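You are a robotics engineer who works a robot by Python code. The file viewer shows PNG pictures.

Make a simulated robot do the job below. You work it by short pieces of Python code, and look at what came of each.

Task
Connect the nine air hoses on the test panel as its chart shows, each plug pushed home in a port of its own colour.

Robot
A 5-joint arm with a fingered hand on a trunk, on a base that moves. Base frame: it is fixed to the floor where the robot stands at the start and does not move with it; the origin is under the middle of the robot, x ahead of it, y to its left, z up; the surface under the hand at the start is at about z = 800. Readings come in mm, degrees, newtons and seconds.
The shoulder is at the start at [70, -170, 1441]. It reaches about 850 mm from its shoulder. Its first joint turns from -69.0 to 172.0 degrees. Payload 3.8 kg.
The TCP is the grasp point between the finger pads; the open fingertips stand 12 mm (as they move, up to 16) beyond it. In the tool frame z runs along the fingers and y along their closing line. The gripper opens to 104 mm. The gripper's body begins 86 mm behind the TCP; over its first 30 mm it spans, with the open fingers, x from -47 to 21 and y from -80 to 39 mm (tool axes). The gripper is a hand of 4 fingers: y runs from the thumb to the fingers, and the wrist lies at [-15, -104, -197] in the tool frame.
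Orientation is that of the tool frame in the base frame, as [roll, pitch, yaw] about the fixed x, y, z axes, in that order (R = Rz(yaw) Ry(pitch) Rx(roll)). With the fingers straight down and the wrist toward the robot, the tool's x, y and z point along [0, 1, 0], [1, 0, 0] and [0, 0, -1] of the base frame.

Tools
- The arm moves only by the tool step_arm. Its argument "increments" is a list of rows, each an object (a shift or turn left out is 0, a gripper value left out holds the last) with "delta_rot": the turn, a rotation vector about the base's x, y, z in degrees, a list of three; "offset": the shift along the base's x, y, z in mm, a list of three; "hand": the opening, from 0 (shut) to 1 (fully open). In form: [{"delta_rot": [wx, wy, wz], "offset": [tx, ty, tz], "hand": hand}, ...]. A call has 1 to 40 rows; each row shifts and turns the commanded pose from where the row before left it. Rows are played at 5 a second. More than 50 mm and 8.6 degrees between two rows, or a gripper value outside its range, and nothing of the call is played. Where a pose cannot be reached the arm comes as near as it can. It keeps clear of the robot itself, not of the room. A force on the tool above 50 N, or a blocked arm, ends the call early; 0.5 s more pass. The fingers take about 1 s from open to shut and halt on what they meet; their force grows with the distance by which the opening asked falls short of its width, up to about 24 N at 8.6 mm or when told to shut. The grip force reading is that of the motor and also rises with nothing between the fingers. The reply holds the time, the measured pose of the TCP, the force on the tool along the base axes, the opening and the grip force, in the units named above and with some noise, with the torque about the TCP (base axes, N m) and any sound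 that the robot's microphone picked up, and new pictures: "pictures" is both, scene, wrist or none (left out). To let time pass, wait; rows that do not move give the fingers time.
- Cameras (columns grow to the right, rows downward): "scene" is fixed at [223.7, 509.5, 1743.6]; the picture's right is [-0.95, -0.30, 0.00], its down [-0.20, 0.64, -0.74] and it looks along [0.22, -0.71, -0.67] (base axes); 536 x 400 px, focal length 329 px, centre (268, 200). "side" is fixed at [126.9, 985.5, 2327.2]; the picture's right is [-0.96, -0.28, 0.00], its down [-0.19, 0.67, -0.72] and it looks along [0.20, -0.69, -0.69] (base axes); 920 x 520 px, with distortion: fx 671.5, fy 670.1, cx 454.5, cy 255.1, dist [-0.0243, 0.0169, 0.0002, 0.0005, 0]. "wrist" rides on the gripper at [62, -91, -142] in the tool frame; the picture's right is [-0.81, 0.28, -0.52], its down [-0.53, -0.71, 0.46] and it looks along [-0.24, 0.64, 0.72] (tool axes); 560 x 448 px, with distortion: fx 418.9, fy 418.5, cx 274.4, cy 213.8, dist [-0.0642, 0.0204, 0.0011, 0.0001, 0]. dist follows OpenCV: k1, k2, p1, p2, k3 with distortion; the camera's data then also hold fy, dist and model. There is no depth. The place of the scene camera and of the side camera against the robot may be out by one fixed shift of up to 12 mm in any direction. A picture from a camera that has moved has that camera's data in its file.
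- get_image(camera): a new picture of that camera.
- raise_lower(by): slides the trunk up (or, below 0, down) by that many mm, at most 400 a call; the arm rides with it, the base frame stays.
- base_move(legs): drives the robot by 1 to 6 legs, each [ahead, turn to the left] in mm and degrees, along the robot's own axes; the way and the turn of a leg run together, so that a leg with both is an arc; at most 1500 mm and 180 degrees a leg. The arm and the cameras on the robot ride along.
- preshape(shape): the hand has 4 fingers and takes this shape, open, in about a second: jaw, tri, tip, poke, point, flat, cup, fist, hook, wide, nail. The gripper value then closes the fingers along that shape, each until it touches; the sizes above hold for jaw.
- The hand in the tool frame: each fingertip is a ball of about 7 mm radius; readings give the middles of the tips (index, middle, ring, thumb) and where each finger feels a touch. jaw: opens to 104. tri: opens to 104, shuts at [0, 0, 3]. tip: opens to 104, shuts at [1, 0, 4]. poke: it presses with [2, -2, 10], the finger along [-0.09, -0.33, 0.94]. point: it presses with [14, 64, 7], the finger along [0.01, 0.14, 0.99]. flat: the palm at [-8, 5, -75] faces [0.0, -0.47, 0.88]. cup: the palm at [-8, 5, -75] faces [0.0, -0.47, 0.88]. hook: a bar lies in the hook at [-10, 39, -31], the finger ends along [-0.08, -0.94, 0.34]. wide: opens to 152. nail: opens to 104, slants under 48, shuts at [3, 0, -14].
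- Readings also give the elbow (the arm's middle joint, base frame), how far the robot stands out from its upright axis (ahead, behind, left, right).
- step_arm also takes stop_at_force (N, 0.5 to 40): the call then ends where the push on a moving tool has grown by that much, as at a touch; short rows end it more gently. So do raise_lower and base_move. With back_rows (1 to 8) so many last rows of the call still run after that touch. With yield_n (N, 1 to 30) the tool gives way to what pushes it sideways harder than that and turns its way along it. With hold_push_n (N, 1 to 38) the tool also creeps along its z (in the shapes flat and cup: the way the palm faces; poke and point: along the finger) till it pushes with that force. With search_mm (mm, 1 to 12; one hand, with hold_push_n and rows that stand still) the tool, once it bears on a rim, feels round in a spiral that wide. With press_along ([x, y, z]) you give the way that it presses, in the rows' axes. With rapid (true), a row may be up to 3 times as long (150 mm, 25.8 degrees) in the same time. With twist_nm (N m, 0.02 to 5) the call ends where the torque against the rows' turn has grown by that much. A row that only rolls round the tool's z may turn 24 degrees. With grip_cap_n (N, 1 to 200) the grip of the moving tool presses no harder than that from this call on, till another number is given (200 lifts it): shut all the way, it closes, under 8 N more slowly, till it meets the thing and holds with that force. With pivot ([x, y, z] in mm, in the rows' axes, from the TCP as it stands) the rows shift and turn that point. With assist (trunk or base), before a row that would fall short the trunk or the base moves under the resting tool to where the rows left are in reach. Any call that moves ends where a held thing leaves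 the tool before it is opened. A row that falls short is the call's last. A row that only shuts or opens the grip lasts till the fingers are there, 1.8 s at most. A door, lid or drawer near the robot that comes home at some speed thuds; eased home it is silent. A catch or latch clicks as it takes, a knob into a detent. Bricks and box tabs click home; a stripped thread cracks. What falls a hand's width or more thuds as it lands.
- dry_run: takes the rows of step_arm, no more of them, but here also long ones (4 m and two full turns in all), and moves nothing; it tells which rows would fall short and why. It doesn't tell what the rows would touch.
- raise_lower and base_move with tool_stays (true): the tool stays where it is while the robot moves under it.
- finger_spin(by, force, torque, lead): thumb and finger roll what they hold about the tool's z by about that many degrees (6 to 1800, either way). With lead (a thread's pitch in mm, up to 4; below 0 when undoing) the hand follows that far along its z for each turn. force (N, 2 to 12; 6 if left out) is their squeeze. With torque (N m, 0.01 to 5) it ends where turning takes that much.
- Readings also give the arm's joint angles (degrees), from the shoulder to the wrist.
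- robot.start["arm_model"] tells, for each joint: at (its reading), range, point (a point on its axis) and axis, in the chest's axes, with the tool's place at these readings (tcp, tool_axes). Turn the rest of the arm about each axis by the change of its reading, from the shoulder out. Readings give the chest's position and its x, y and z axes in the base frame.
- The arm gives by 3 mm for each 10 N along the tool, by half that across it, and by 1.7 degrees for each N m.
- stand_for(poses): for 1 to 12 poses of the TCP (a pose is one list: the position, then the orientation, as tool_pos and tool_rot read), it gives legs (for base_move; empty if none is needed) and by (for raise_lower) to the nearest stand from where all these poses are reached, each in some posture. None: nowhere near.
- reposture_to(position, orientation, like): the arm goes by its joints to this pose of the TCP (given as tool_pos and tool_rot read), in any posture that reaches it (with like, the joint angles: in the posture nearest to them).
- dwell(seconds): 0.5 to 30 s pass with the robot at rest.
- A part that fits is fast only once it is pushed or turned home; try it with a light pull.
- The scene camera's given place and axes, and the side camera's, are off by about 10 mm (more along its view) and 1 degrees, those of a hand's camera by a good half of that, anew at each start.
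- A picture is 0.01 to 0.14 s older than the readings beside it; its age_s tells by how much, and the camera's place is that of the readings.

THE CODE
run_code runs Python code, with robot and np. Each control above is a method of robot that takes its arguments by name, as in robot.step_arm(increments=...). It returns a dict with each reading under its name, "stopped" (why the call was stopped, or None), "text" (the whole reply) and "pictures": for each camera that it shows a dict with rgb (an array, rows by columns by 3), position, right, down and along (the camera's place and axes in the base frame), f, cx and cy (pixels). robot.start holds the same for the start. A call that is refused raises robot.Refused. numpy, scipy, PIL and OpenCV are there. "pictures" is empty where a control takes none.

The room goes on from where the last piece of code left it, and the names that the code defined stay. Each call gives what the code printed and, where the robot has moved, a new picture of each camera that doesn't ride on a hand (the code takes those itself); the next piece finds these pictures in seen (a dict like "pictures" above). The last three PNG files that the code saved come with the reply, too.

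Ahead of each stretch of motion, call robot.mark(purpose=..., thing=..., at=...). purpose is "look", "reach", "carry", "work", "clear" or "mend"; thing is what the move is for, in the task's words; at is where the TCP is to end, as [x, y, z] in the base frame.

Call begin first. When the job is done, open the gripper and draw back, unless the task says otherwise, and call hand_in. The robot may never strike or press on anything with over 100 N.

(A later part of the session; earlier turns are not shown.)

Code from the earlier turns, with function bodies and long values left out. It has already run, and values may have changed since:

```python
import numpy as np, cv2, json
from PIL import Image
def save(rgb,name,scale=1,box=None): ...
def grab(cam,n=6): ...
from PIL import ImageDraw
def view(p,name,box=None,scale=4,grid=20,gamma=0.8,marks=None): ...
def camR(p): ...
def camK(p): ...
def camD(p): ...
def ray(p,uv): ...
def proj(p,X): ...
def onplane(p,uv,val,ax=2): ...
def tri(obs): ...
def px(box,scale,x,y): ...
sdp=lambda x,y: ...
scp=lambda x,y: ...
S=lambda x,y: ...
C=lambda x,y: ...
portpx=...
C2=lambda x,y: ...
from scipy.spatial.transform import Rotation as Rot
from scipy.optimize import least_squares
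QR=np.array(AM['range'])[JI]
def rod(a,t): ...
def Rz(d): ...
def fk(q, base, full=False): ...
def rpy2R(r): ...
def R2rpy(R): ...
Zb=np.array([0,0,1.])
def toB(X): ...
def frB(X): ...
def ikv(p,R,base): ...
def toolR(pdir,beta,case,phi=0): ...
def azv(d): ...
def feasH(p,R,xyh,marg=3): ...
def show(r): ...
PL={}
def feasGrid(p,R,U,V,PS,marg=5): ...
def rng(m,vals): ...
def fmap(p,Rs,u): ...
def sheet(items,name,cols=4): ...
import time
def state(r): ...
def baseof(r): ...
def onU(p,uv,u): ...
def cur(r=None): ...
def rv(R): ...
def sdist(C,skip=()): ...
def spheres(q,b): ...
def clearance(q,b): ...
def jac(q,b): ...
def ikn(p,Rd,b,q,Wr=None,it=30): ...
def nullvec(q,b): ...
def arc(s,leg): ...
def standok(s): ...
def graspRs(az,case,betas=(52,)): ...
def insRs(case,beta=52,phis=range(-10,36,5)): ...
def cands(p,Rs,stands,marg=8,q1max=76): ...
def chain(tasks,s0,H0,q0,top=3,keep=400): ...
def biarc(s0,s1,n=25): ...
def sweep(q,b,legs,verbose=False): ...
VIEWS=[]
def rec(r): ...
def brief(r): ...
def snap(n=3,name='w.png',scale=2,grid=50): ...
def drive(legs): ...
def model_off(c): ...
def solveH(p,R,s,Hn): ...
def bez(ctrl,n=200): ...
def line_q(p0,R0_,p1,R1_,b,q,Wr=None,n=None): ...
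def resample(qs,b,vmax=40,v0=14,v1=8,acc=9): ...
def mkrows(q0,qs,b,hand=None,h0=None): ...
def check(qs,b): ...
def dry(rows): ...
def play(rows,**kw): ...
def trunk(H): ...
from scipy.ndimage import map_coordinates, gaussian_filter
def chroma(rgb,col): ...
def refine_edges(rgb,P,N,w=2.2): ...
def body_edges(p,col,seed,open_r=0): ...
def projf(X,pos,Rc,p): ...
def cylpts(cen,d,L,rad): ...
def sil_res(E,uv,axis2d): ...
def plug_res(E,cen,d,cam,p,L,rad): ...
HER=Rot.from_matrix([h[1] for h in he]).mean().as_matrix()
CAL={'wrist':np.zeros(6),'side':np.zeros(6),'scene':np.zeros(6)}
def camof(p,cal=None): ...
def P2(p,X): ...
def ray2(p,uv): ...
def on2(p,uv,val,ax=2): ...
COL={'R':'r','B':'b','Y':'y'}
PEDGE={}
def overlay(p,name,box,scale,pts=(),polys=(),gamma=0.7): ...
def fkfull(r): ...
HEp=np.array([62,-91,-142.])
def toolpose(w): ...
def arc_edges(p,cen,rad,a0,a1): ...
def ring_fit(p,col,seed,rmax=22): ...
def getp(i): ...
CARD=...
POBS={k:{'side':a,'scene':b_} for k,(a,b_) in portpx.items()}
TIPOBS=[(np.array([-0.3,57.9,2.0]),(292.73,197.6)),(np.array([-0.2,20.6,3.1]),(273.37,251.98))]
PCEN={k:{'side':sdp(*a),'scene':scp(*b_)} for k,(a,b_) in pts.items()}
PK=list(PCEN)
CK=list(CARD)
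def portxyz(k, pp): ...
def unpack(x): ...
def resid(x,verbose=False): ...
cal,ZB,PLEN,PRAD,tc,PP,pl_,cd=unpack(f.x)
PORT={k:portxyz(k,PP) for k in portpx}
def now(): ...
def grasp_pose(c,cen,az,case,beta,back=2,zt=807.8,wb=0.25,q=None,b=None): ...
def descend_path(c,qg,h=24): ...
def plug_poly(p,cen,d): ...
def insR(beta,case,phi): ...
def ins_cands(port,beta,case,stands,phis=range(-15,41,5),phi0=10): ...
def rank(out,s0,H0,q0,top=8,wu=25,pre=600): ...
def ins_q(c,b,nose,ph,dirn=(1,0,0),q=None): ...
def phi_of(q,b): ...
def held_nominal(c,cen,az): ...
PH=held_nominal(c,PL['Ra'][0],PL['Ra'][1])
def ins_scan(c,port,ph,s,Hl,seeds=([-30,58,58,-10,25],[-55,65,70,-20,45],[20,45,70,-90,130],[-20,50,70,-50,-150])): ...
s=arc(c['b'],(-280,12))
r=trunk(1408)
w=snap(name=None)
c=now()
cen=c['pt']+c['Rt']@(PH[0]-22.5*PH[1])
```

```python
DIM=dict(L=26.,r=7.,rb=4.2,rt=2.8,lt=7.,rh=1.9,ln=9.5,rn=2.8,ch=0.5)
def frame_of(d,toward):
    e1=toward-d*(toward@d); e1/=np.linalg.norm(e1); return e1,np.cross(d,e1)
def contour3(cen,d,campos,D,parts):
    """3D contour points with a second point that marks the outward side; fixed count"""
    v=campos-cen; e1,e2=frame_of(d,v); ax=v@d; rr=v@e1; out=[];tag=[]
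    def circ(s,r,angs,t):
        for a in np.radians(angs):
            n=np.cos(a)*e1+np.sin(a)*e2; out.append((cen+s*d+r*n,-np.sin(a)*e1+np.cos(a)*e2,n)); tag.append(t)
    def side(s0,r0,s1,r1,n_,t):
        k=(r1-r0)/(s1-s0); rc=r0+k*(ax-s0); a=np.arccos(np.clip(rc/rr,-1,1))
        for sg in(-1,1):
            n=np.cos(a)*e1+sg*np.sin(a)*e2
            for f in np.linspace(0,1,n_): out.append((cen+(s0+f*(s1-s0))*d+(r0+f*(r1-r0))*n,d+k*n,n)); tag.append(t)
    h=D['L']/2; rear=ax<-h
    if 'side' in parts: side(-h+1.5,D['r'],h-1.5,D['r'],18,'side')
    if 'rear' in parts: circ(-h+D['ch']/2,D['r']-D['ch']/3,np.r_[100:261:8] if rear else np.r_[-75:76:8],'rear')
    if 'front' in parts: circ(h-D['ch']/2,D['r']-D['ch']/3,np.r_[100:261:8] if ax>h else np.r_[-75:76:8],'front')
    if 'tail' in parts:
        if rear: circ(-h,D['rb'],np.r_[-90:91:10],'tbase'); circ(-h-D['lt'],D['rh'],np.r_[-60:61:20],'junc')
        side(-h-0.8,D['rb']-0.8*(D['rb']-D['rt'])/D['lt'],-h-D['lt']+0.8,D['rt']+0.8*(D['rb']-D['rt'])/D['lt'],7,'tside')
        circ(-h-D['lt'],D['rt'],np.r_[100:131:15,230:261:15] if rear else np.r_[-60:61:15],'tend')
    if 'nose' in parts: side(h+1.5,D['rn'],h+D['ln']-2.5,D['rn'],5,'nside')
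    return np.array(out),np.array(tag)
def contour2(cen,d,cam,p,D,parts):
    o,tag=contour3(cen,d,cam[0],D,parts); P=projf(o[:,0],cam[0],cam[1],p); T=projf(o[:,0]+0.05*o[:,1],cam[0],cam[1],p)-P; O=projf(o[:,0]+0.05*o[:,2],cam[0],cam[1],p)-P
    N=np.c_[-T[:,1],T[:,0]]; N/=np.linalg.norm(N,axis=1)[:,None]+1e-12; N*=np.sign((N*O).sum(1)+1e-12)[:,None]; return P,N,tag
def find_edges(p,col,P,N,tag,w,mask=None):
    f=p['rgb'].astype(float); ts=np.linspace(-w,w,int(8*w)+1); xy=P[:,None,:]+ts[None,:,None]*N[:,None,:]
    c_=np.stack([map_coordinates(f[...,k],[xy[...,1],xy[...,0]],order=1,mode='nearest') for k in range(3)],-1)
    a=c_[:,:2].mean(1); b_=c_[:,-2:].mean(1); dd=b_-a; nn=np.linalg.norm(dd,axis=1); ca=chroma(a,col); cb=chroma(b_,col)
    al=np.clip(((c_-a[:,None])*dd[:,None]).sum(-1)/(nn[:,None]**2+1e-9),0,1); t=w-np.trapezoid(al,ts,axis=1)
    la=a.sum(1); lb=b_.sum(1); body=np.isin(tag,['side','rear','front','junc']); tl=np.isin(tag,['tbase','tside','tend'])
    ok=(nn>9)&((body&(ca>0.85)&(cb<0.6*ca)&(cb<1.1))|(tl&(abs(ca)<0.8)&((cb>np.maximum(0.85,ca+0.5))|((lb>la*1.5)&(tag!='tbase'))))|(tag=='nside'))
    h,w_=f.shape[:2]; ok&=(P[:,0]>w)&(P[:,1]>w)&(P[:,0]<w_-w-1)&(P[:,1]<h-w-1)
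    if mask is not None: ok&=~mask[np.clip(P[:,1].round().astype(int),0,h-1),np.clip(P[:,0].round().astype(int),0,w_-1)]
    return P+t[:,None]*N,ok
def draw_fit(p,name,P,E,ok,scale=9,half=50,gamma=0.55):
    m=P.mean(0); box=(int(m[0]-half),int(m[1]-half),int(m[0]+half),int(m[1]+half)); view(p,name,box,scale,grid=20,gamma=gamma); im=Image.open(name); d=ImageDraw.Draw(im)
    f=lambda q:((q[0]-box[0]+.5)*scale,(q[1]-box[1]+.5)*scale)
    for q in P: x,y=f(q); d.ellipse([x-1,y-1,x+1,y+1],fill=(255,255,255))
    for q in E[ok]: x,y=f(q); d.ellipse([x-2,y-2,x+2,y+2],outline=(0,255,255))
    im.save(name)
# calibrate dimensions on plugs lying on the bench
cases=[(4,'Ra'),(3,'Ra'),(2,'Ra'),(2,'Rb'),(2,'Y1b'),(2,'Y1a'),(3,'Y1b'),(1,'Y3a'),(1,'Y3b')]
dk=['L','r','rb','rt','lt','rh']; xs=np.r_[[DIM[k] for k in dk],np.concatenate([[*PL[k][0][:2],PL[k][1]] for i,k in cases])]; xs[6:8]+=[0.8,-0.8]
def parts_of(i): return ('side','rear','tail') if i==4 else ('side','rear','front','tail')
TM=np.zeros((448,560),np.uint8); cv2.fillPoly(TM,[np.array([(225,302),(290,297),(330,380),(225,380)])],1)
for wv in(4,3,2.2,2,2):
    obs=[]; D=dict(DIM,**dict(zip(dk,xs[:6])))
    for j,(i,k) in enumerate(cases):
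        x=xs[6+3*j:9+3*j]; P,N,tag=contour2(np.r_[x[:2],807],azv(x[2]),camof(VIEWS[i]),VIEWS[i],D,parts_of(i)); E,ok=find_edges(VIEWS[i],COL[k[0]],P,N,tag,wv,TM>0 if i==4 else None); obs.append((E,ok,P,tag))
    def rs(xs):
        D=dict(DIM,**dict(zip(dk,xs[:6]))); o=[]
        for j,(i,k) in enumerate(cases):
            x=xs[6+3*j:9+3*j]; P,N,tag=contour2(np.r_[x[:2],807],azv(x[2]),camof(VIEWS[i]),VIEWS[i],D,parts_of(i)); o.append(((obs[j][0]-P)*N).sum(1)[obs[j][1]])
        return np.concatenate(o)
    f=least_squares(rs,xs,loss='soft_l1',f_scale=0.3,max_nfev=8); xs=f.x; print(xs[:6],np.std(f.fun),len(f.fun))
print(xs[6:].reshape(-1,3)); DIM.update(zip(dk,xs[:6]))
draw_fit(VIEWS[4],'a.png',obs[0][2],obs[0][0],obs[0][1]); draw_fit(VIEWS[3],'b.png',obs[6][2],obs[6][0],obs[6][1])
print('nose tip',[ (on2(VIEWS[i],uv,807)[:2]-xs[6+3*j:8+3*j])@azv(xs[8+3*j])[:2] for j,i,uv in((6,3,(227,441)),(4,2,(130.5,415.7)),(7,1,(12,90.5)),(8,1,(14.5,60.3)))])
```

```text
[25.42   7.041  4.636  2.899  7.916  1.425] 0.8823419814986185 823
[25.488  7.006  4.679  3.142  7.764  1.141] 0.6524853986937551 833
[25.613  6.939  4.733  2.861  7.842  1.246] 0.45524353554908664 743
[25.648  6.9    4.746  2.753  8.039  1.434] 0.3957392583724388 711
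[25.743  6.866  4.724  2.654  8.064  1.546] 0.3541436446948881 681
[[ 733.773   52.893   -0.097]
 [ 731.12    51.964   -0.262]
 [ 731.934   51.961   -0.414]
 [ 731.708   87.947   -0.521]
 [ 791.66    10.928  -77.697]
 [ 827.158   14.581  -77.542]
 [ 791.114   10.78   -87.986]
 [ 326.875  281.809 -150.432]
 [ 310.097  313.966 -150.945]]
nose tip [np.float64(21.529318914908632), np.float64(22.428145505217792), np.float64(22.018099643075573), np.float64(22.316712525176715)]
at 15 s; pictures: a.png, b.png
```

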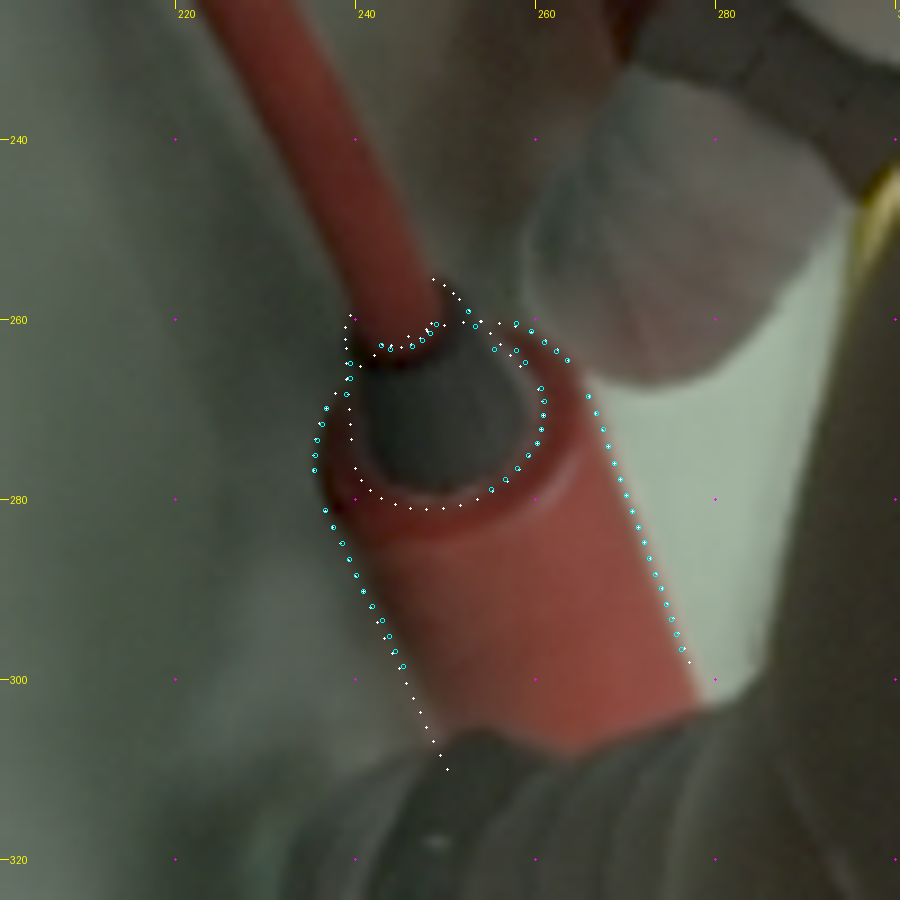

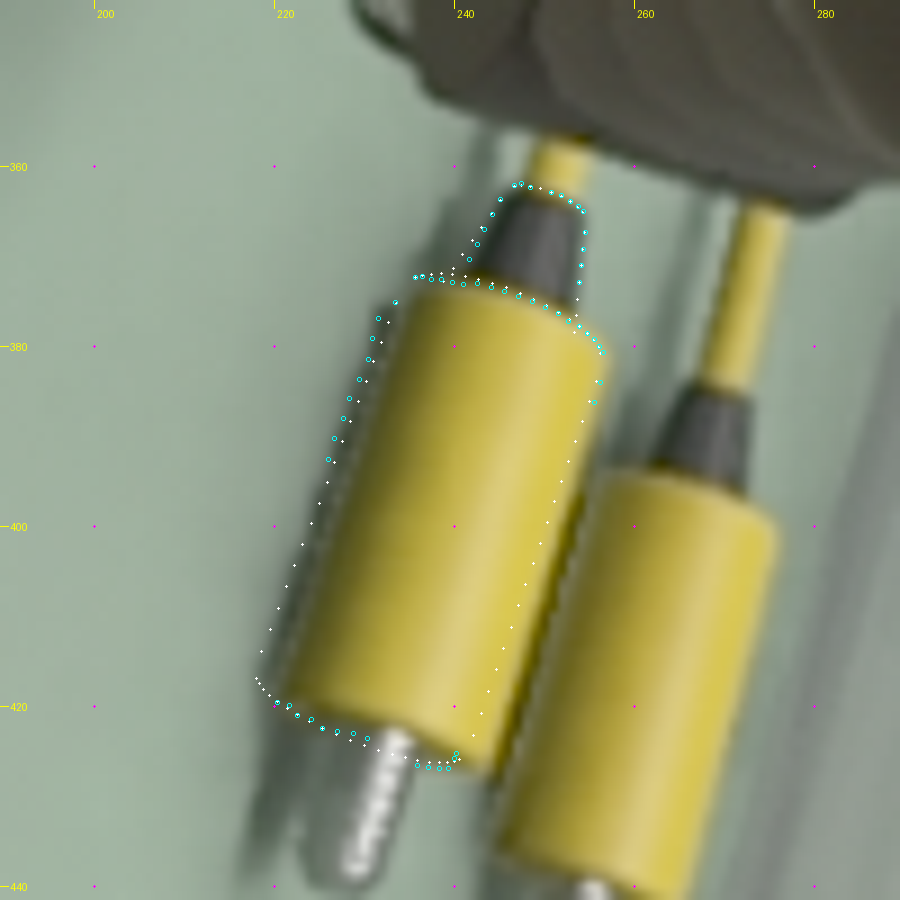

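```python
DIM.update(L=26,r=6.95,rb=4.35,rt=2.8,lt=8,rh=1.9); NOSE=22.2; PLEN=26;PRAD=7
def camtool():
    cw=CAL['wrist']; return HEp+cw[:3],Rot.from_rotvec(np.radians(cw[3:])).as_matrix()@HER
def mkmask(poly):
    m=np.zeros((448,560),np.uint8); cv2.fillPoly(m,[np.array(poly)],1); return m>0
THUMB=mkmask([(225,298),(243,290),(256,285),(272,287),(285,284),(285,240),(400,240),(400,380),(225,380)])
def fit_held(p,col,ph,name='a.png',mask=None,parts=('side','rear','tail'),sp=1.5,sa=6,ws=(5,4,3,2.5,2.2,2.2),grip=None):
    cam=camtool(); d0=ph[1]; c0=ph[0]-NOSE*d0; ey=np.array([0,1.,0]); ey-=d0*(ey@d0); ey/=np.linalg.norm(ey); en=np.cross(ey,d0); mask=THUMB if mask is None else mask
    def pose(x):
        d=d0+np.radians(x[3])*ey+np.radians(x[4])*en; return c0+x[0]*d0+x[1]*ey+x[2]*en,d/np.linalg.norm(d)
    x=np.zeros(5)
    for wv in ws:
        P,N,tag=contour2(*pose(x),cam,p,DIM,parts); E,ok=find_edges(p,col,P,N,tag,wv,mask)
        def rs(x):
            P,N,_=contour2(*pose(x),cam,p,DIM,parts); return np.r_[((E-P)*N).sum(1)[ok],0.8*x/np.array([sp*1.5,sp*0.6,sp*0.8,sa,sa])]
        f=least_squares(rs,x,loss='soft_l1',f_scale=0.4); x=f.x
    cen,d=pose(x); P,N,tag=contour2(cen,d,cam,p,DIM,parts)
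    if name: draw_fit(p,name,P,E,ok,half=42,scale=10)
    print('held fit',x.round(1),'n',ok.sum(),'rms',f.fun[:-5].std().round(2),'centre',cen.round(1),'axis',d.round(3),'nose',(cen+NOSE*d).round(1))
    return (cen+NOSE*d,d)
tp,tR=toolpose(VIEWS[4]); ph4=(tR.T@(PL['Ra'][0]+azv(-0.3)*NOSE-tp),tR.T@azv(-0.3)); print(ph4)
fit_held(VIEWS[4],'r',ph4,'b.png',mask=TM>0)
PH=fit_held(VIEWS[-1],'r',PH)
```

```text
(array([-15.115,  -0.485,  20.455]), array([-0.711, -0.007,  0.704]))
held fit [ 2.9  1.1  0.4 -1.5 -0.5] n 71 rms 0.33 centre [-1.1  0.7  7.1] axis [-0.716 -0.033  0.697] nose [-17.    0.   22.6]
held fit [ 1.   1.9  2.  -4.7 -0.6] n 65 rms 0.36 centre [0.1 1.2 7.7] axis [-0.715 -0.08   0.695] nose [-15.8  -0.6  23.2]
at 15 s; pictures: b.png, a.png
```

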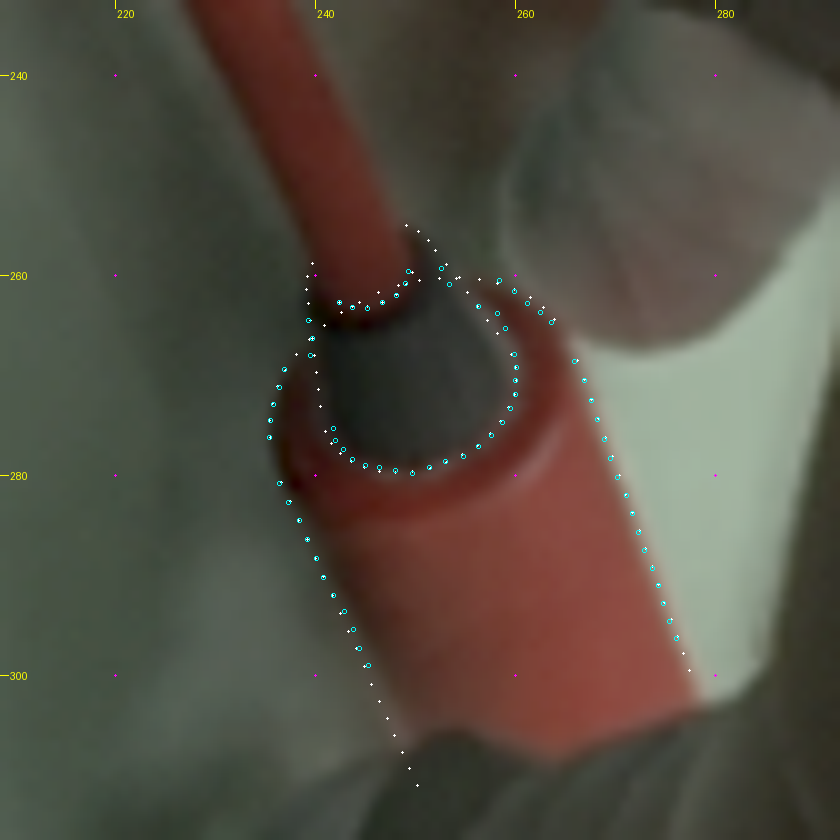

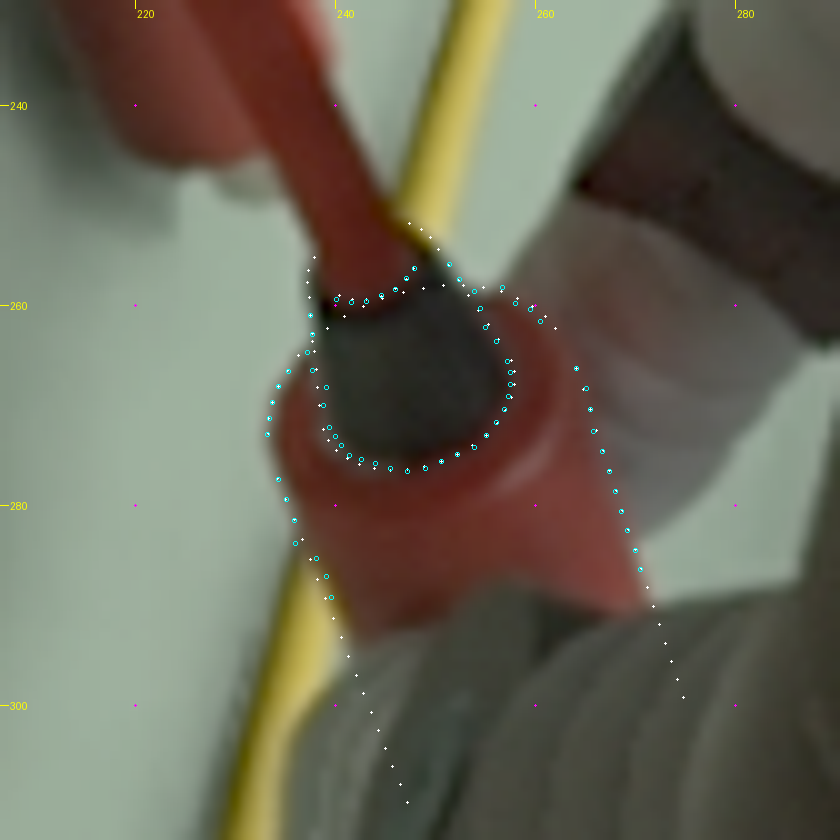

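```python
def fit_held(p,col,ph,name='a.png',mask=None,parts=('side','rear','tail'),sa=6,ws=(5,4,3,2.5,2.2,2.2),ygrip=-1.0):
    cam=camtool(); d0=ph[1]; c0=ph[0]-NOSE*d0; ey=np.array([0,1.,0]); ey-=d0*(ey@d0); ey/=np.linalg.norm(ey); en=np.cross(ey,d0); mask=THUMB if mask is None else mask
    def pose(x):
        d=d0+np.radians(x[3])*ey+np.radians(x[4])*en; return c0+x[0]*d0+x[1]*ey+x[2]*en,d/np.linalg.norm(d)
    def Dm(x): return dict(DIM,r=DIM['r']+x[5],rb=DIM['rb']+x[6])
    x=np.array([0,0,0,0,0,-0.2,-0.1])
    for wv in ws:
        P,N,tag=contour2(*pose(x),cam,p,Dm(x),parts); E,ok=find_edges(p,col,P,N,tag,wv,mask)
        def rs(x):
            cen,d=pose(x); P,N,_=contour2(cen,d,cam,p,Dm(x),parts); g=cen+d*((np.array([1,-1,4])-cen)@d)
            return np.r_[((E-P)*N).sum(1)[ok],x[0]/8,(g[1]-ygrip)/0.3,x[2]/4,0.8*x[3]/sa,0.8*x[4]/sa,(x[5]+0.2)/0.4,(x[6]+0.1)/0.4]
        f=least_squares(rs,x,loss='soft_l1',f_scale=0.4); x=f.x
    cen,d=pose(x); P,N,tag=contour2(cen,d,cam,p,Dm(x),parts)
    if name: draw_fit(p,name,P,E,ok,half=42,scale=9)
    print('held fit',x.round(1),'n',ok.sum(),'rms',f.fun[:-7].std().round(2),'centre',cen.round(1),'beta %.1f yaw %.1f'%(np.degrees(np.arctan2(d[0],d[2])),np.degrees(np.arcsin(d[1]))),'nose',(cen+NOSE*d).round(1))
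    return (cen+NOSE*d,d)
PH=fit_held(VIEWS[-1],'r',PH,name=None)
c=now(); b=c['b']
qa,e=ins_q(c,b,PORT['IN']-[40,0,0],PH,q=[-50,60,55,-5,15]); print(qa,e,phi_of(qa,b))
for D_ in(20,0,-14): qq,e=ins_q(c,b,PORT['IN']-[D_,0,0],PH,q=qa); print(D_,qq,e,phi_of(qq,b),nullvec(qq,b).round(2),clearance(qq,b)['hand'])
pa,Ra_=fk(qa,b); qv,_,_=ikn(np.array([690,-80,885.]),Rot.from_matrix([c['R'],Ra_]).mean().as_matrix(),b,(c['q']+qa)/2)
qs=resample(bez([c['q'],qv,qa]),b,vmax=36); print(check(qs,b)); print(np.array([fk(q,b)[0] for q in qs]).round())
rows=mkrows(c['q'],qs,b); print(dry(rows))
```

```text
held fit [-3.1 -2.5 -1.7  0.9  0.6 -0.2 -0.3] n 64 rms 0.31 centre [ 1.3 -1.   4.2] beta -45.2 yaw -3.7 nose [-14.5  -2.4  19.8]
[-60.241  64.228  69.173 -13.368  19.873] 3.4040674175975885e-06 38.1
20 [-56.837  62.957  62.555  -6.903  18.492] 1.6593575968239046e-06 35.5 [-0.11 -0.07  0.11  0.71 -0.63  0.33] 46.527953199433114
0 [-52.269  61.226  54.452   0.94   16.625] 1.4534796462716112e-05 32.0 [-0.14 -0.06  0.12  0.64 -0.73  0.24] 26.514615740276668
-14 [-47.874  59.613  47.058   8.058  14.912] 1.0038029299315349e-07 28.5 [-0.17 -0.05  0.13  0.56 -0.82  0.13] 12.512110695348383
{'hand': (54, 0, ('bench', 0)), 'arm': (142, 4, 'gauge'), 'tcp': (36, 0, ''), 'self': (257, 0, ''), 'lim': 6, 'n': 11}
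[[ 734.   37.  848.]
 [ 737.   17.  855.]
 [ 737.  -10.  862.]
 [ 733.  -40.  868.]
 [ 724.  -73.  871.]
 [ 715. -107.  871.]
 [ 708. -141.  870.]
 [ 705. -175.  870.]
 [ 704. -200.  870.]
 [ 705. -216.  870.]
 [ 706. -224.  870.]]
every row is in reach
at 15 s; pictures: scene, side
```

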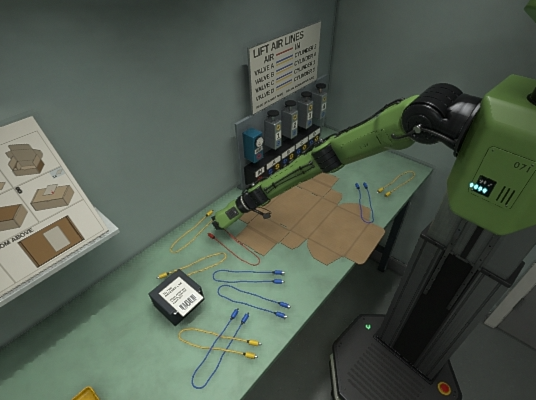

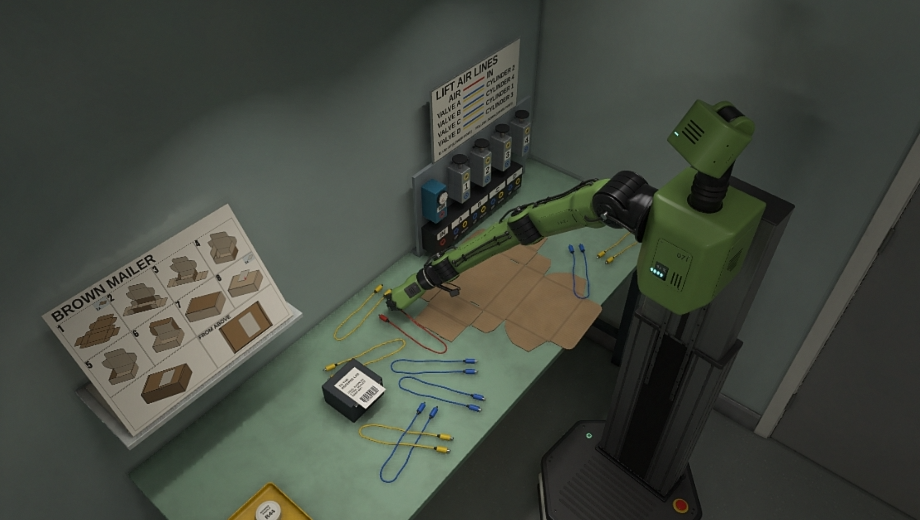

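```python
r=play(rows); print(r['fingertips'],r['ft_torque']); w=snap(); c=now()
PH=fit_held(w,'r',PH)
print('nose',c['pt']+c['Rt']@PH[0],c['Rt']@PH[1],'port px',P2(w,PORT['IN']))
```

```text
t 17.8 stopped: None | p [ 703.5 -223.8  871.7] q [-60.4  64.3  69.2 -13.2  20. ] b [  -7.8 -199.2   84.7 1405.4] | F [-0.5 -0.4  0.3] w 7.3 g 10.5 | fk err [-1.1  0.3  1.6] [-0.   0.1 -0. ]
    {'touch': [[1.7, 5.4, 4.6], None, None, [3.1, -8.2, 4.1]], "joints allow a turn about the tool's z of": [0.0, 0.0]}
[[0.4, 8.7, 2.7], [-8.9, -0.7, -58.3], [-24.5, -4.3, -65.7], [2.4, -13.1, 3.1]] [-0.01, -0.03, 0.01]
held fit [-0.3  0.   1.1 -4.9  2.7 -0.2 -0.3] n 66 rms 0.19 centre [ 2.3 -1.   4.8] beta -42.5 yaw -8.5 nose [-12.6  -4.3  21. ]
nose [ 727.262 -229.733  867.33 ] [ 0.995 -0.096  0.012] port px [283.507 361.566]
at 18 s; pictures: scene, side, w.png, a.png
```

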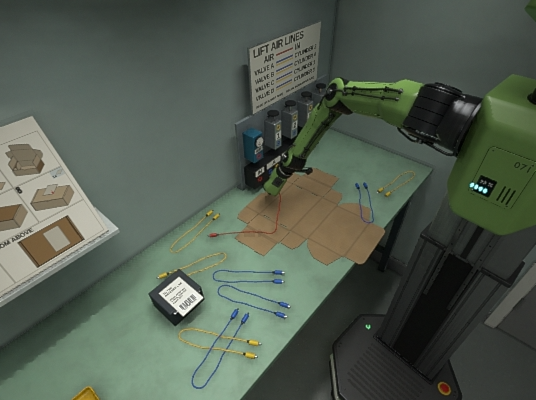

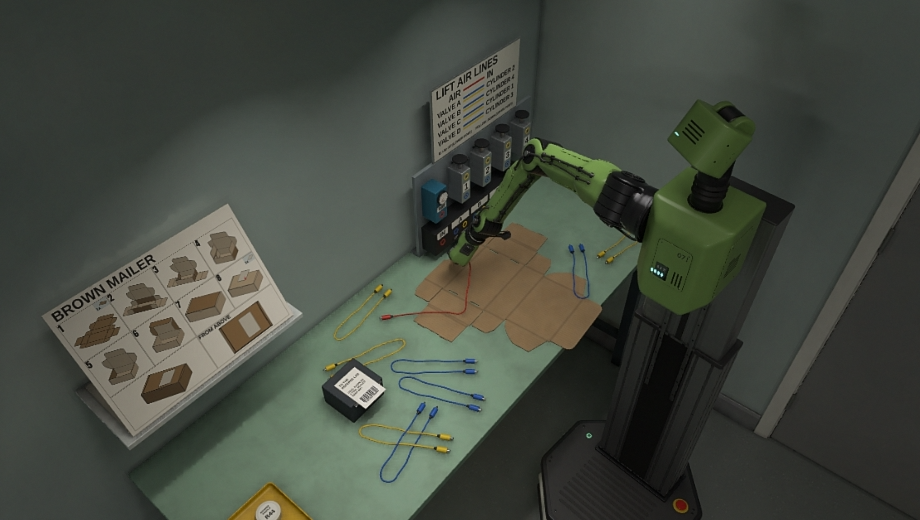

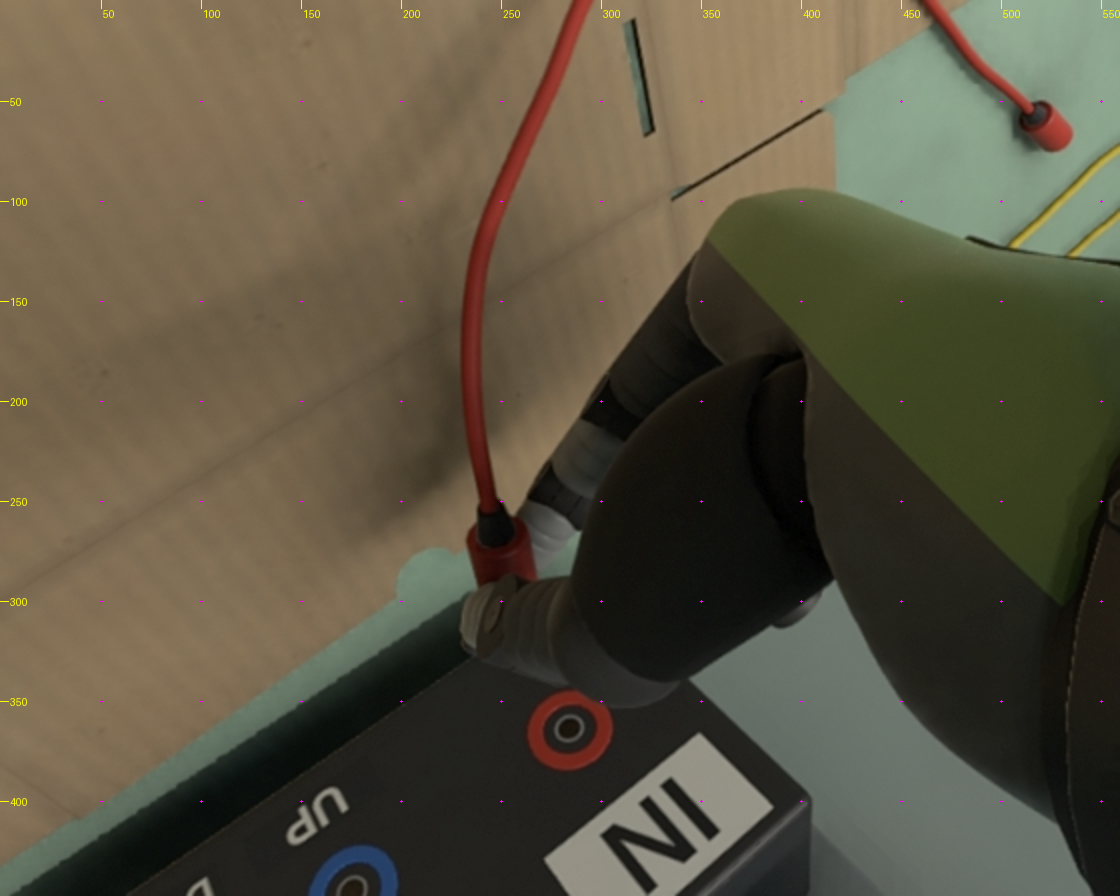

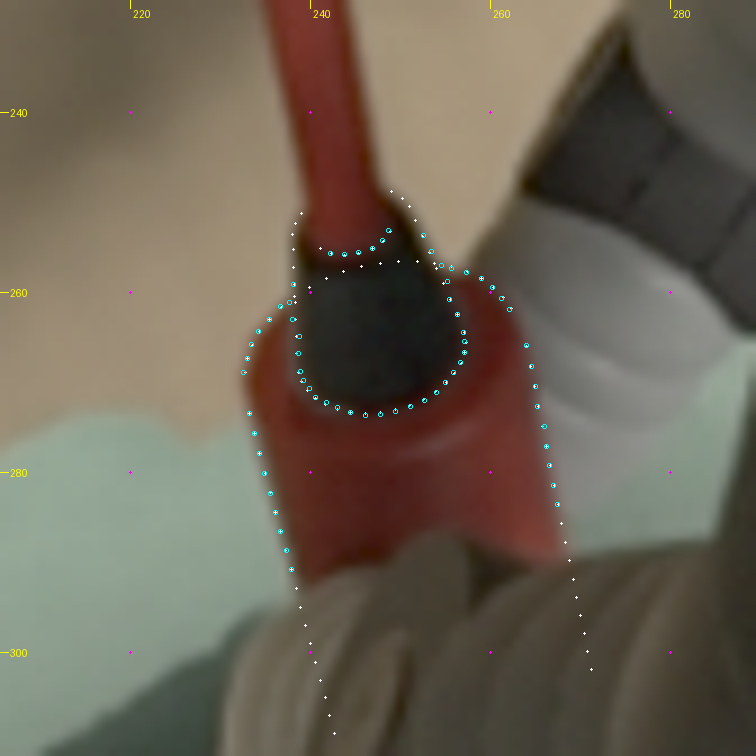

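```python
def ring_edges(p,col,X,rad,w=3.0,n=48,inner=False,mask=None):
    a=np.linspace(0,2*np.pi,n,endpoint=False); nn=np.c_[0*a,np.cos(a),np.sin(a)]; P=P2(p,X+rad*nn); T=P2(p,X+rad*nn+0.05*np.c_[0*a,-np.sin(a),np.cos(a)])-P
    N=np.c_[-T[:,1],T[:,0]]; N/=np.linalg.norm(N,axis=1)[:,None]; N*=np.sign(((P-P.mean(0))*N).sum(1))[:,None]*(-1 if inner else 1)
    E,ok=find_edges(p,col,P,N,np.array(['side']*n),w,mask); return E[ok]
def ring_res(p,E,X,rad):
    Y=on2(p,E,X[0],0); return np.linalg.norm(np.atleast_2d(Y)[:,1:]-X[1:],axis=1)-rad
HANDM=mkmask([(226,300),(256,258),(350,110),(400,90),(560,125),(560,448),(535,448),(520,415),(470,385),(420,305),(385,318),(342,342),(315,356),(290,347),(240,334),(227,322)])
def port_fit(p,k,X=None,rad=None,mask=HANDM):
    col='r' if k in('IN','AIR') else k[1]; X=(PORT[k] if X is None else X).copy(); rr=rad or RING_R
    for wv in(5,4,3,2.5):
        E=ring_edges(p,col,X,rr,wv,mask=mask)
        if len(E)<8: return None
        f=least_squares(lambda x:np.r_[ring_res(p,E,np.r_[X[0],x[:2]],x[2]),(x[2]-(rad or RING_R))*0.5],[X[1],X[2],rr],loss='soft_l1',f_scale=0.15); X[1:]=f.x[:2]; rr=f.x[2]
    return X,rr,len(E),f.fun.std(),E
RING_R=11
for i,k in((0,'IN'),(0,'AIR'),(0,'1y'),(len(VIEWS)-1,'IN'),(len(VIEWS)-1,'Ab')):
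    for du in(0,4):
        o=port_fit(VIEWS[i],k,PORT[k]+[du,0,0],mask=None if i==0 else HANDM); print(i,k,o[:4] if o else None)
view(w,'b.png',(250,330,320,400),12,grid=10)
```

```text
0 IN (array([ 768.908, -226.092,  868.246]), np.float64(11.901668282825428), 48, np.float64(0.20035941665354126))
0 IN (array([ 772.908, -225.351,  865.377]), np.float64(12.030928689082671), 48, np.float64(0.2065913984411406))
0 AIR None
0 AIR (array([ 773.059, -226.217,  984.057]), np.float64(11.723517344950555), 48, np.float64(0.07044990606085973))
0 1y (array([ 769.605, -347.43 , 1061.311]), np.float64(11.401144229233012), 22, np.float64(0.04689338841147703))
0 1y (array([ 773.605, -348.012, 1060.55 ]), np.float64(11.52357723055236), 22, np.float64(0.05812646901919669))
8 IN (array([ 768.908, -226.59 ,  869.791]), np.float64(11.710618325619375), 39, np.float64(0.10154593134064904))
8 IN (array([ 772.908, -225.848,  867.46 ]), np.float64(11.940432959145888), 39, np.float64(0.11362372044375843))
8 Ab (array([ 769.127, -294.106,  869.971]), np.float64(11.735229618056378), 23, np.float64(0.08976895063549595))
8 Ab (array([ 773.127, -294.687,  867.645]), np.float64(11.964358545795172), 23, np.float64(0.1096635584848727))
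at 18 s; pictures: b.png
```

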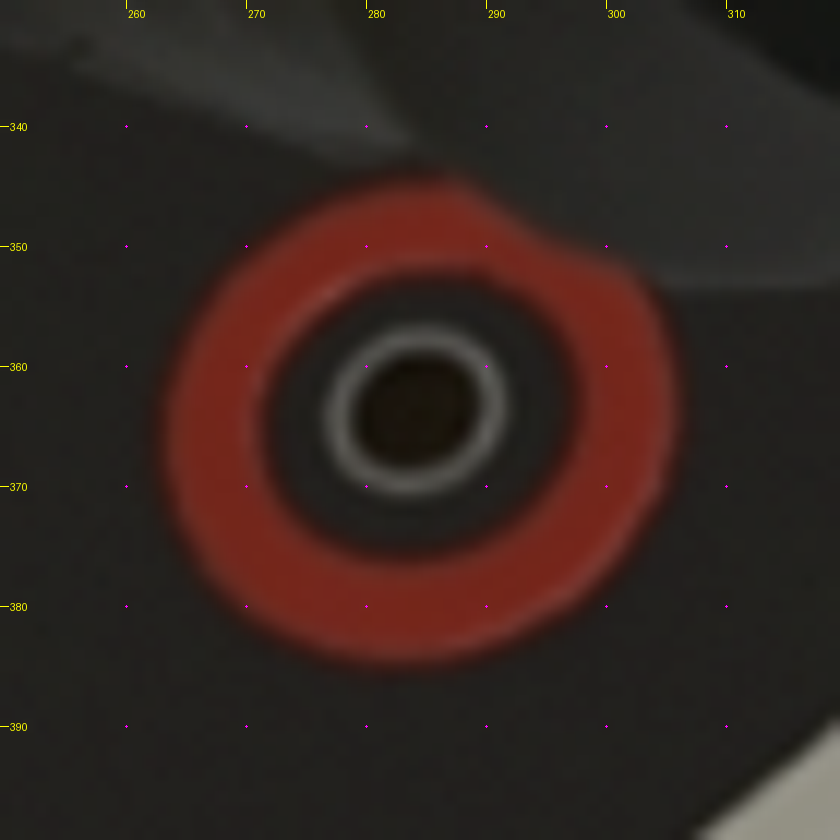

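```python
view(VIEWS[8],'a.png',(300,0,440,110),8,grid=10); view(VIEWS[8],'b.png',(260,355,420,448),7,grid=10)
print({k:P2(VIEWS[8],np.r_[cd[j],801.8]).round(1) for j,k in enumerate(CK)})
```

```text
{'c1': array([497.8, -10. ]), 'c2': array([501.9, -38.7]), 'c3': array([505. , -78.1]), 'c4': array([423.7,  38.2]), 'c5': array([424. ,  43.7]), 'c6': array([413. ,  52.8]), 'c7': array([420. , 118.6]), 's1': array([319.2,  37.7]), 's2': array([ 283.2, -144.8])}
at 18 s; pictures: a.png, b.png
```

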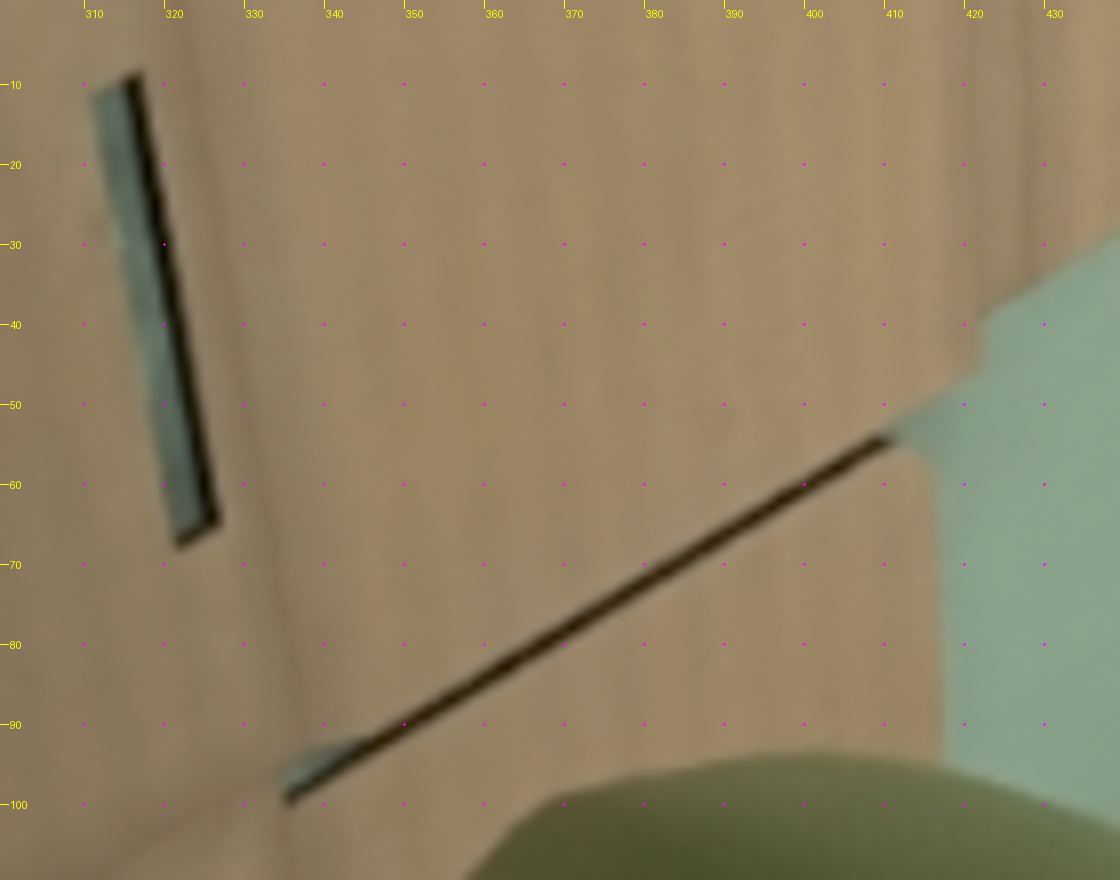

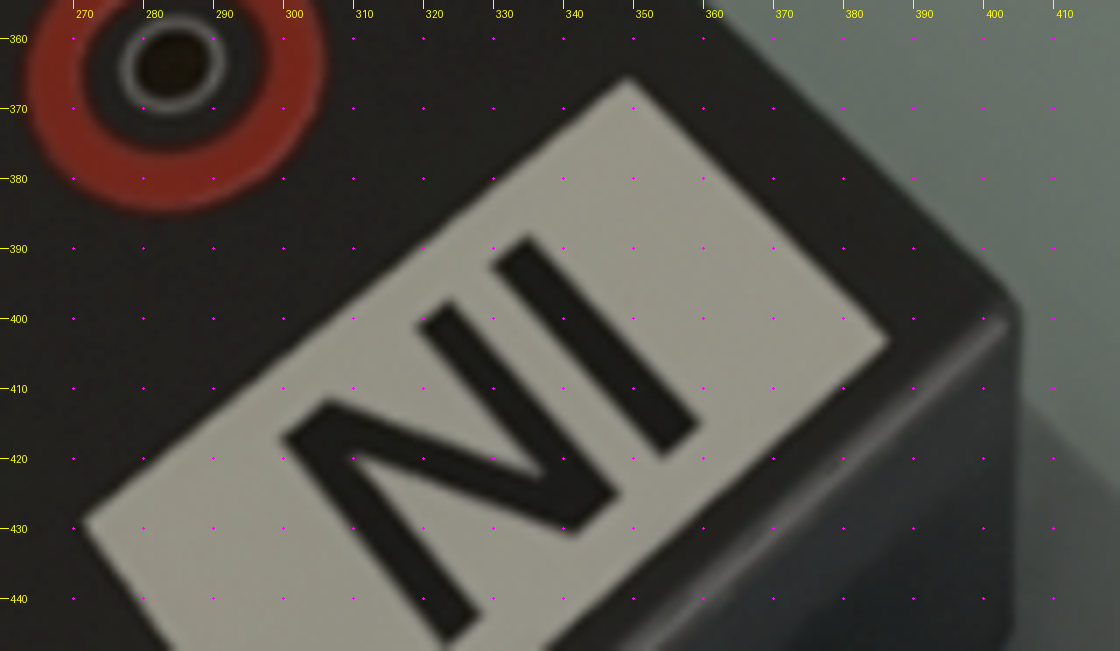

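```python
CARD['c4'][8]=(422.3,39.0); CARD['c5'][8]=(422.5,45.8); CARD['c6'][8]=(411.3,53.7)
CARD['s1a']={0:(143.5,123.0),8:(327.5,65.3)}; CARD['s1b']={0:(146.8,126.0),8:(321.5,68.6)}; CARD['s1c']={0:(119.2,134.7),8:(317.2,8.0)}; CARD['s1d']={0:(121.8,137.6),8:(310.5,11.3)}
CARD['e1']={0:(159.5,115.0),8:(335.3,100.6)}
LAB={'l1':{0:(302.8,95.7),8:(349.2,365.3)},'l2':{0:(318.5,78.3),8:(386.8,403.2)},'l3':{0:(335,133.5),8:(271.1,428.9)}}
POBS['IN'][8]=(284.2,363.6); POBS['Ab'][8]=tuple(P2(VIEWS[8],[769.127,-294.106,869.971])+[0.2,-0.7])
for k in[(2,'Y1b'),(2,'Y1a')]: PEDGE.pop(k,None)
PCEN['Y1b'][2]=(145.5,380.3); PCEN['Y1a'][2]=(172.8,398.7)
def run_ba():
    global PP,PORT,ZB,VOFF
    CK=list(CARD); LK=list(LAB); VI=sorted({i for o in list(CARD.values())+list(POBS.values())+list(PCEN.values()) for i in o if not isinstance(i,str)}|{i for i,k in PEDGE})
    sz=[18,2,15,3*len(PK),2*len(CK),2*len(LK),6*len(VI)]; ix=np.r_[0,np.cumsum(sz)]
    def up(x): return [x[ix[i]:ix[i+1]] for i in range(len(sz))]
    def rs(x,verbose=False):
        ca,(zb,tc),pp,pl_,cd,lb,vo=up(x); cal={'wrist':ca[:6],'side':ca[6:12],'scene':ca[12:]}; pl_=pl_.reshape(-1,3); cd=cd.reshape(-1,2); lb=lb.reshape(-1,2); vo=vo.reshape(-1,6); out={}; cc={}
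        def cm(i):
            if i not in cc:
                a,b_=camof(getp(i),cal)
                if not isinstance(i,str): v=vo[VI.index(i)]; a=a+v[:3]; b_=b_@Rot.from_rotvec(np.radians(v[3:])).as_matrix()
                cc[i]=(a,b_)
            return cc[i]
        pr=lambda i,X: projf(X[None],*cm(i),getp(i))[0]
        for (i,k),E in PEDGE.items():
            j=PK.index(k); out['e',i,k]=plug_res(E[::3],np.r_[pl_[j,:2],zb+7],azv(pl_[j,2]),cm(i),getp(i),25.8,6.88)*0.7
        for j,k in enumerate(PK):
            for i,uv in PCEN[k].items(): out['c',i,k]=(pr(i,np.r_[pl_[j,:2],zb+7])-uv)*(2 if isinstance(i,str) else 0.8)
            out['az',k]=np.array([(pl_[j,2]-PL[k][1])/5])
        for j,k in enumerate(CK):
            for i,uv in CARD[k].items(): out['k',i,k]=(pr(i,np.r_[cd[j],zb+tc])-uv)*1.5
        for j,k in enumerate(LK):
            for i,uv in LAB[k].items(): out['l',i,k]=(pr(i,np.r_[pp[0]-0.3,lb[j]])-uv)*2.5
        for k,o in POBS.items():
            for i,uv in o.items(): out['p',i,k]=(pr(i,portxyz(k,pp))-uv)*2.5
        cw=cal['wrist']
        for j,(X,uv) in enumerate(TIPOBS): out['t',j]=(projf(X[None],HEp+cw[:3],Rot.from_rotvec(np.radians(cw[3:])).as_matrix()@HER,VIEWS[0])[0]-uv)*0.6
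        out['prior']=np.r_[cw[:3]/6,cw[3:]/0.7,ca[6:9]/15,ca[9:12],ca[12:15]/15,ca[15:],(tc-1.8)/0.4,pp[13]/1,pp[14]/1,pp[11]/1,(zb-800)/1.5]
        out['vo']=(vo/[0.9,0.9,0.9,0.08,0.08,0.08]).ravel()
        return out if verbose else np.concatenate(list(out.values()))
    x0=np.r_[CAL['wrist'],CAL['side'],CAL['scene'],800,1.8,PP,np.concatenate([[*PL0[k][0][:2],PL0[k][1]] for k in PK]),np.concatenate([on2(VIEWS[0],CARD[k][0],802)[:2] for k in CK]),np.concatenate([on2(VIEWS[0],LAB[k][0],PP[0],0)[1:] for k in LK]),np.zeros(sz[-1])]
    f=least_squares(rs,x0,loss='soft_l1',f_scale=1.0,max_nfev=15); ca,(ZB,tc),PP,pl_,cd,lb,vo=up(f.x)
    CAL.update({'wrist':ca[:6],'side':ca[6:12],'scene':ca[12:]}); PORT={k:portxyz(k,PP) for k in portpx}; VOFF=dict(zip(VI,vo.reshape(-1,6).round(2)))
    print(CAL,ZB,PP,VOFF,sep='\n'); sdv=np.sqrt(np.diag(np.linalg.inv(f.jac.T@f.jac))); print('sd wrist',sdv[:6].round(2),'pp',sdv[20:35].round(2))
    print([(k,v.round(1)) for k,v in rs(f.x,True).items() if k[0] in 'cklpt' and k!='prior' and abs(v).max()>1.3])
    return dict(zip(PK,pl_.reshape(-1,3)))
PL0={k:(v[0].copy(),v[1]) for k,v in PL.items()}
t0=time.time(); o=run_ba(); print(time.time()-t0); print({k:v.round(1) for k,v in o.items()})
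```

```text
{'wrist': array([-4.152, -5.686, -8.867, -0.26 , -0.064, -0.02 ]), 'side': array([-11.019,   8.818,  11.531,  -0.004,   0.294,  -0.338]), 'scene': array([ 0.578, -0.301,  2.368,  0.516,  1.251, -0.416])}
800.3075225800495
[ 767.549 -226.634  870.323    0.18   -67.199   99.879   45.819 -119.542  109.996  116.287  193.069    0.053  117.219   -0.057    0.074]
{0: array([-0.17,  0.19,  0.21,  0.02,  0.  , -0.05]), 1: array([-0.02,  0.1 ,  0.19, -0.02, -0.01,  0.01]), 2: array([-0.33, -0.26, -0.05,  0.02, -0.01, -0.01]), 3: array([ 0.41, -0.35,  0.05,  0.01,  0.  ,  0.03]), 8: array([ 0.16,  0.27, -0.67, -0.04, -0.01,  0.01])}
sd wrist [1.11 1.1  1.67 0.22 0.16 0.16] pp [2.24 1.11 1.55 0.28 0.54 0.75 1.05 0.92 0.8  1.13 0.99 0.49 0.79 0.81 0.83]
[(('c', 2, 'Y2a'), array([-1.7, -0. ])), (('k', 'scene', 'c1'), array([-0.9, -1.3])), (('p', 'side', 'IN'), array([0.1, 1.4]))]
32.55004358291626
{'Y1a': array([829.3,  13.5, -83.8]), 'Y1b': array([793.2,   9.8, -82.8]), 'Ra': array([731.3,  51.1,   0.4]), 'Rb': array([731.3,  87.2,   0.4]), 'Y2a': array([720.9, 319. ,  68.5]), 'B1a': array([ 430.7,   51.1, -140.7]), 'B1b': array([ 407.5,   79.7, -141.6]), 'B2a': array([ 338.4,  132.4, -157.5]), 'B2b': array([ 325.6,  166.1, -158.7]), 'B3a': array([433.8, 255.4, -76.2]), 'B3b': array([399.4, 244.5, -77.1]), 'Y3a': array([ 327.6,  281.3, -147.8]), 'Y3b': array([ 311.2,  313.3, -149. ])}
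at 18 s; pictures: none, as the robot has not moved
```

```python
for k,v in o.items(): PL[k]=(np.r_[v[:2],807],v[2])
RING_R=11.7
PH=fit_held(w,'r',PH,name=None); c=now(); b=c['b']
TG=on2(w,(284.2,363.6),PORT['IN'][0],0); print(TG,PORT['IN'])
def nose_path(c,ph,pts,dirn=(1,0,0),blend=0.6):
    """joint path that leads the nose through pts (Bezier), turning the plug to dirn early"""
    n0=c['pt']+c['Rt']@ph[0]; a0=c['Rt']@ph[1]; Pp=bez([n0]+list(pts),40); q=c['q']; qs=[q]; worst=0
    for i,p in enumerate(Pp[1:]):
        t=min(1,(i+1)/(39*blend)); q,e=ins_q(c,c['b'],p,ph,a0*(1-t)+np.array(dirn)*t,q); qs.append(q); worst=max(worst,e)
    if worst>0.3: print('nose_path error',worst)
    return np.array(qs)
qs=resample(nose_path(c,PH,[TG-[25,0,0],TG-[15,0,0],TG-[6,0,0]]),b,vmax=14,v0=8,v1=4,acc=4); print(check(qs,b),qs[-1],phi_of(qs[-1],b))
qq,e=ins_q(c,b,TG+[15,0,0],PH,q=qs[-1]); print(qq,e,phi_of(qq,b),nullvec(qq,b).round(2))
rows=mkrows(c['q'],qs,b); print(dry(rows))
```

```text
held fit [ 0.1  0.   0.4 -0.3 -0.5 -0.1 -0.2] n 66 rms 0.19 centre [ 2.5 -1.   5.1] beta -43.0 yaw -8.8 nose [-12.4  -4.4  21.1]
[ 767.549 -226.938  870.81 ] [ 767.549 -226.634  870.323]
{'hand': (36, 6, ('panel', 5)), 'arm': (120, 6, 'gauge'), 'tcp': (18, 6, ''), 'self': (302, 6, ''), 'lim': 6, 'n': 7} [-55.657  62.867  57.051   1.802  13.696] 35.3
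[-48.735  60.065  45.716  12.773  10.782] 1.2488007680038085e-05 29.9 [ 0.19  0.04 -0.16 -0.54  0.84 -0.05]
every row is in reach
at 18 s; pictures: scene, side
```

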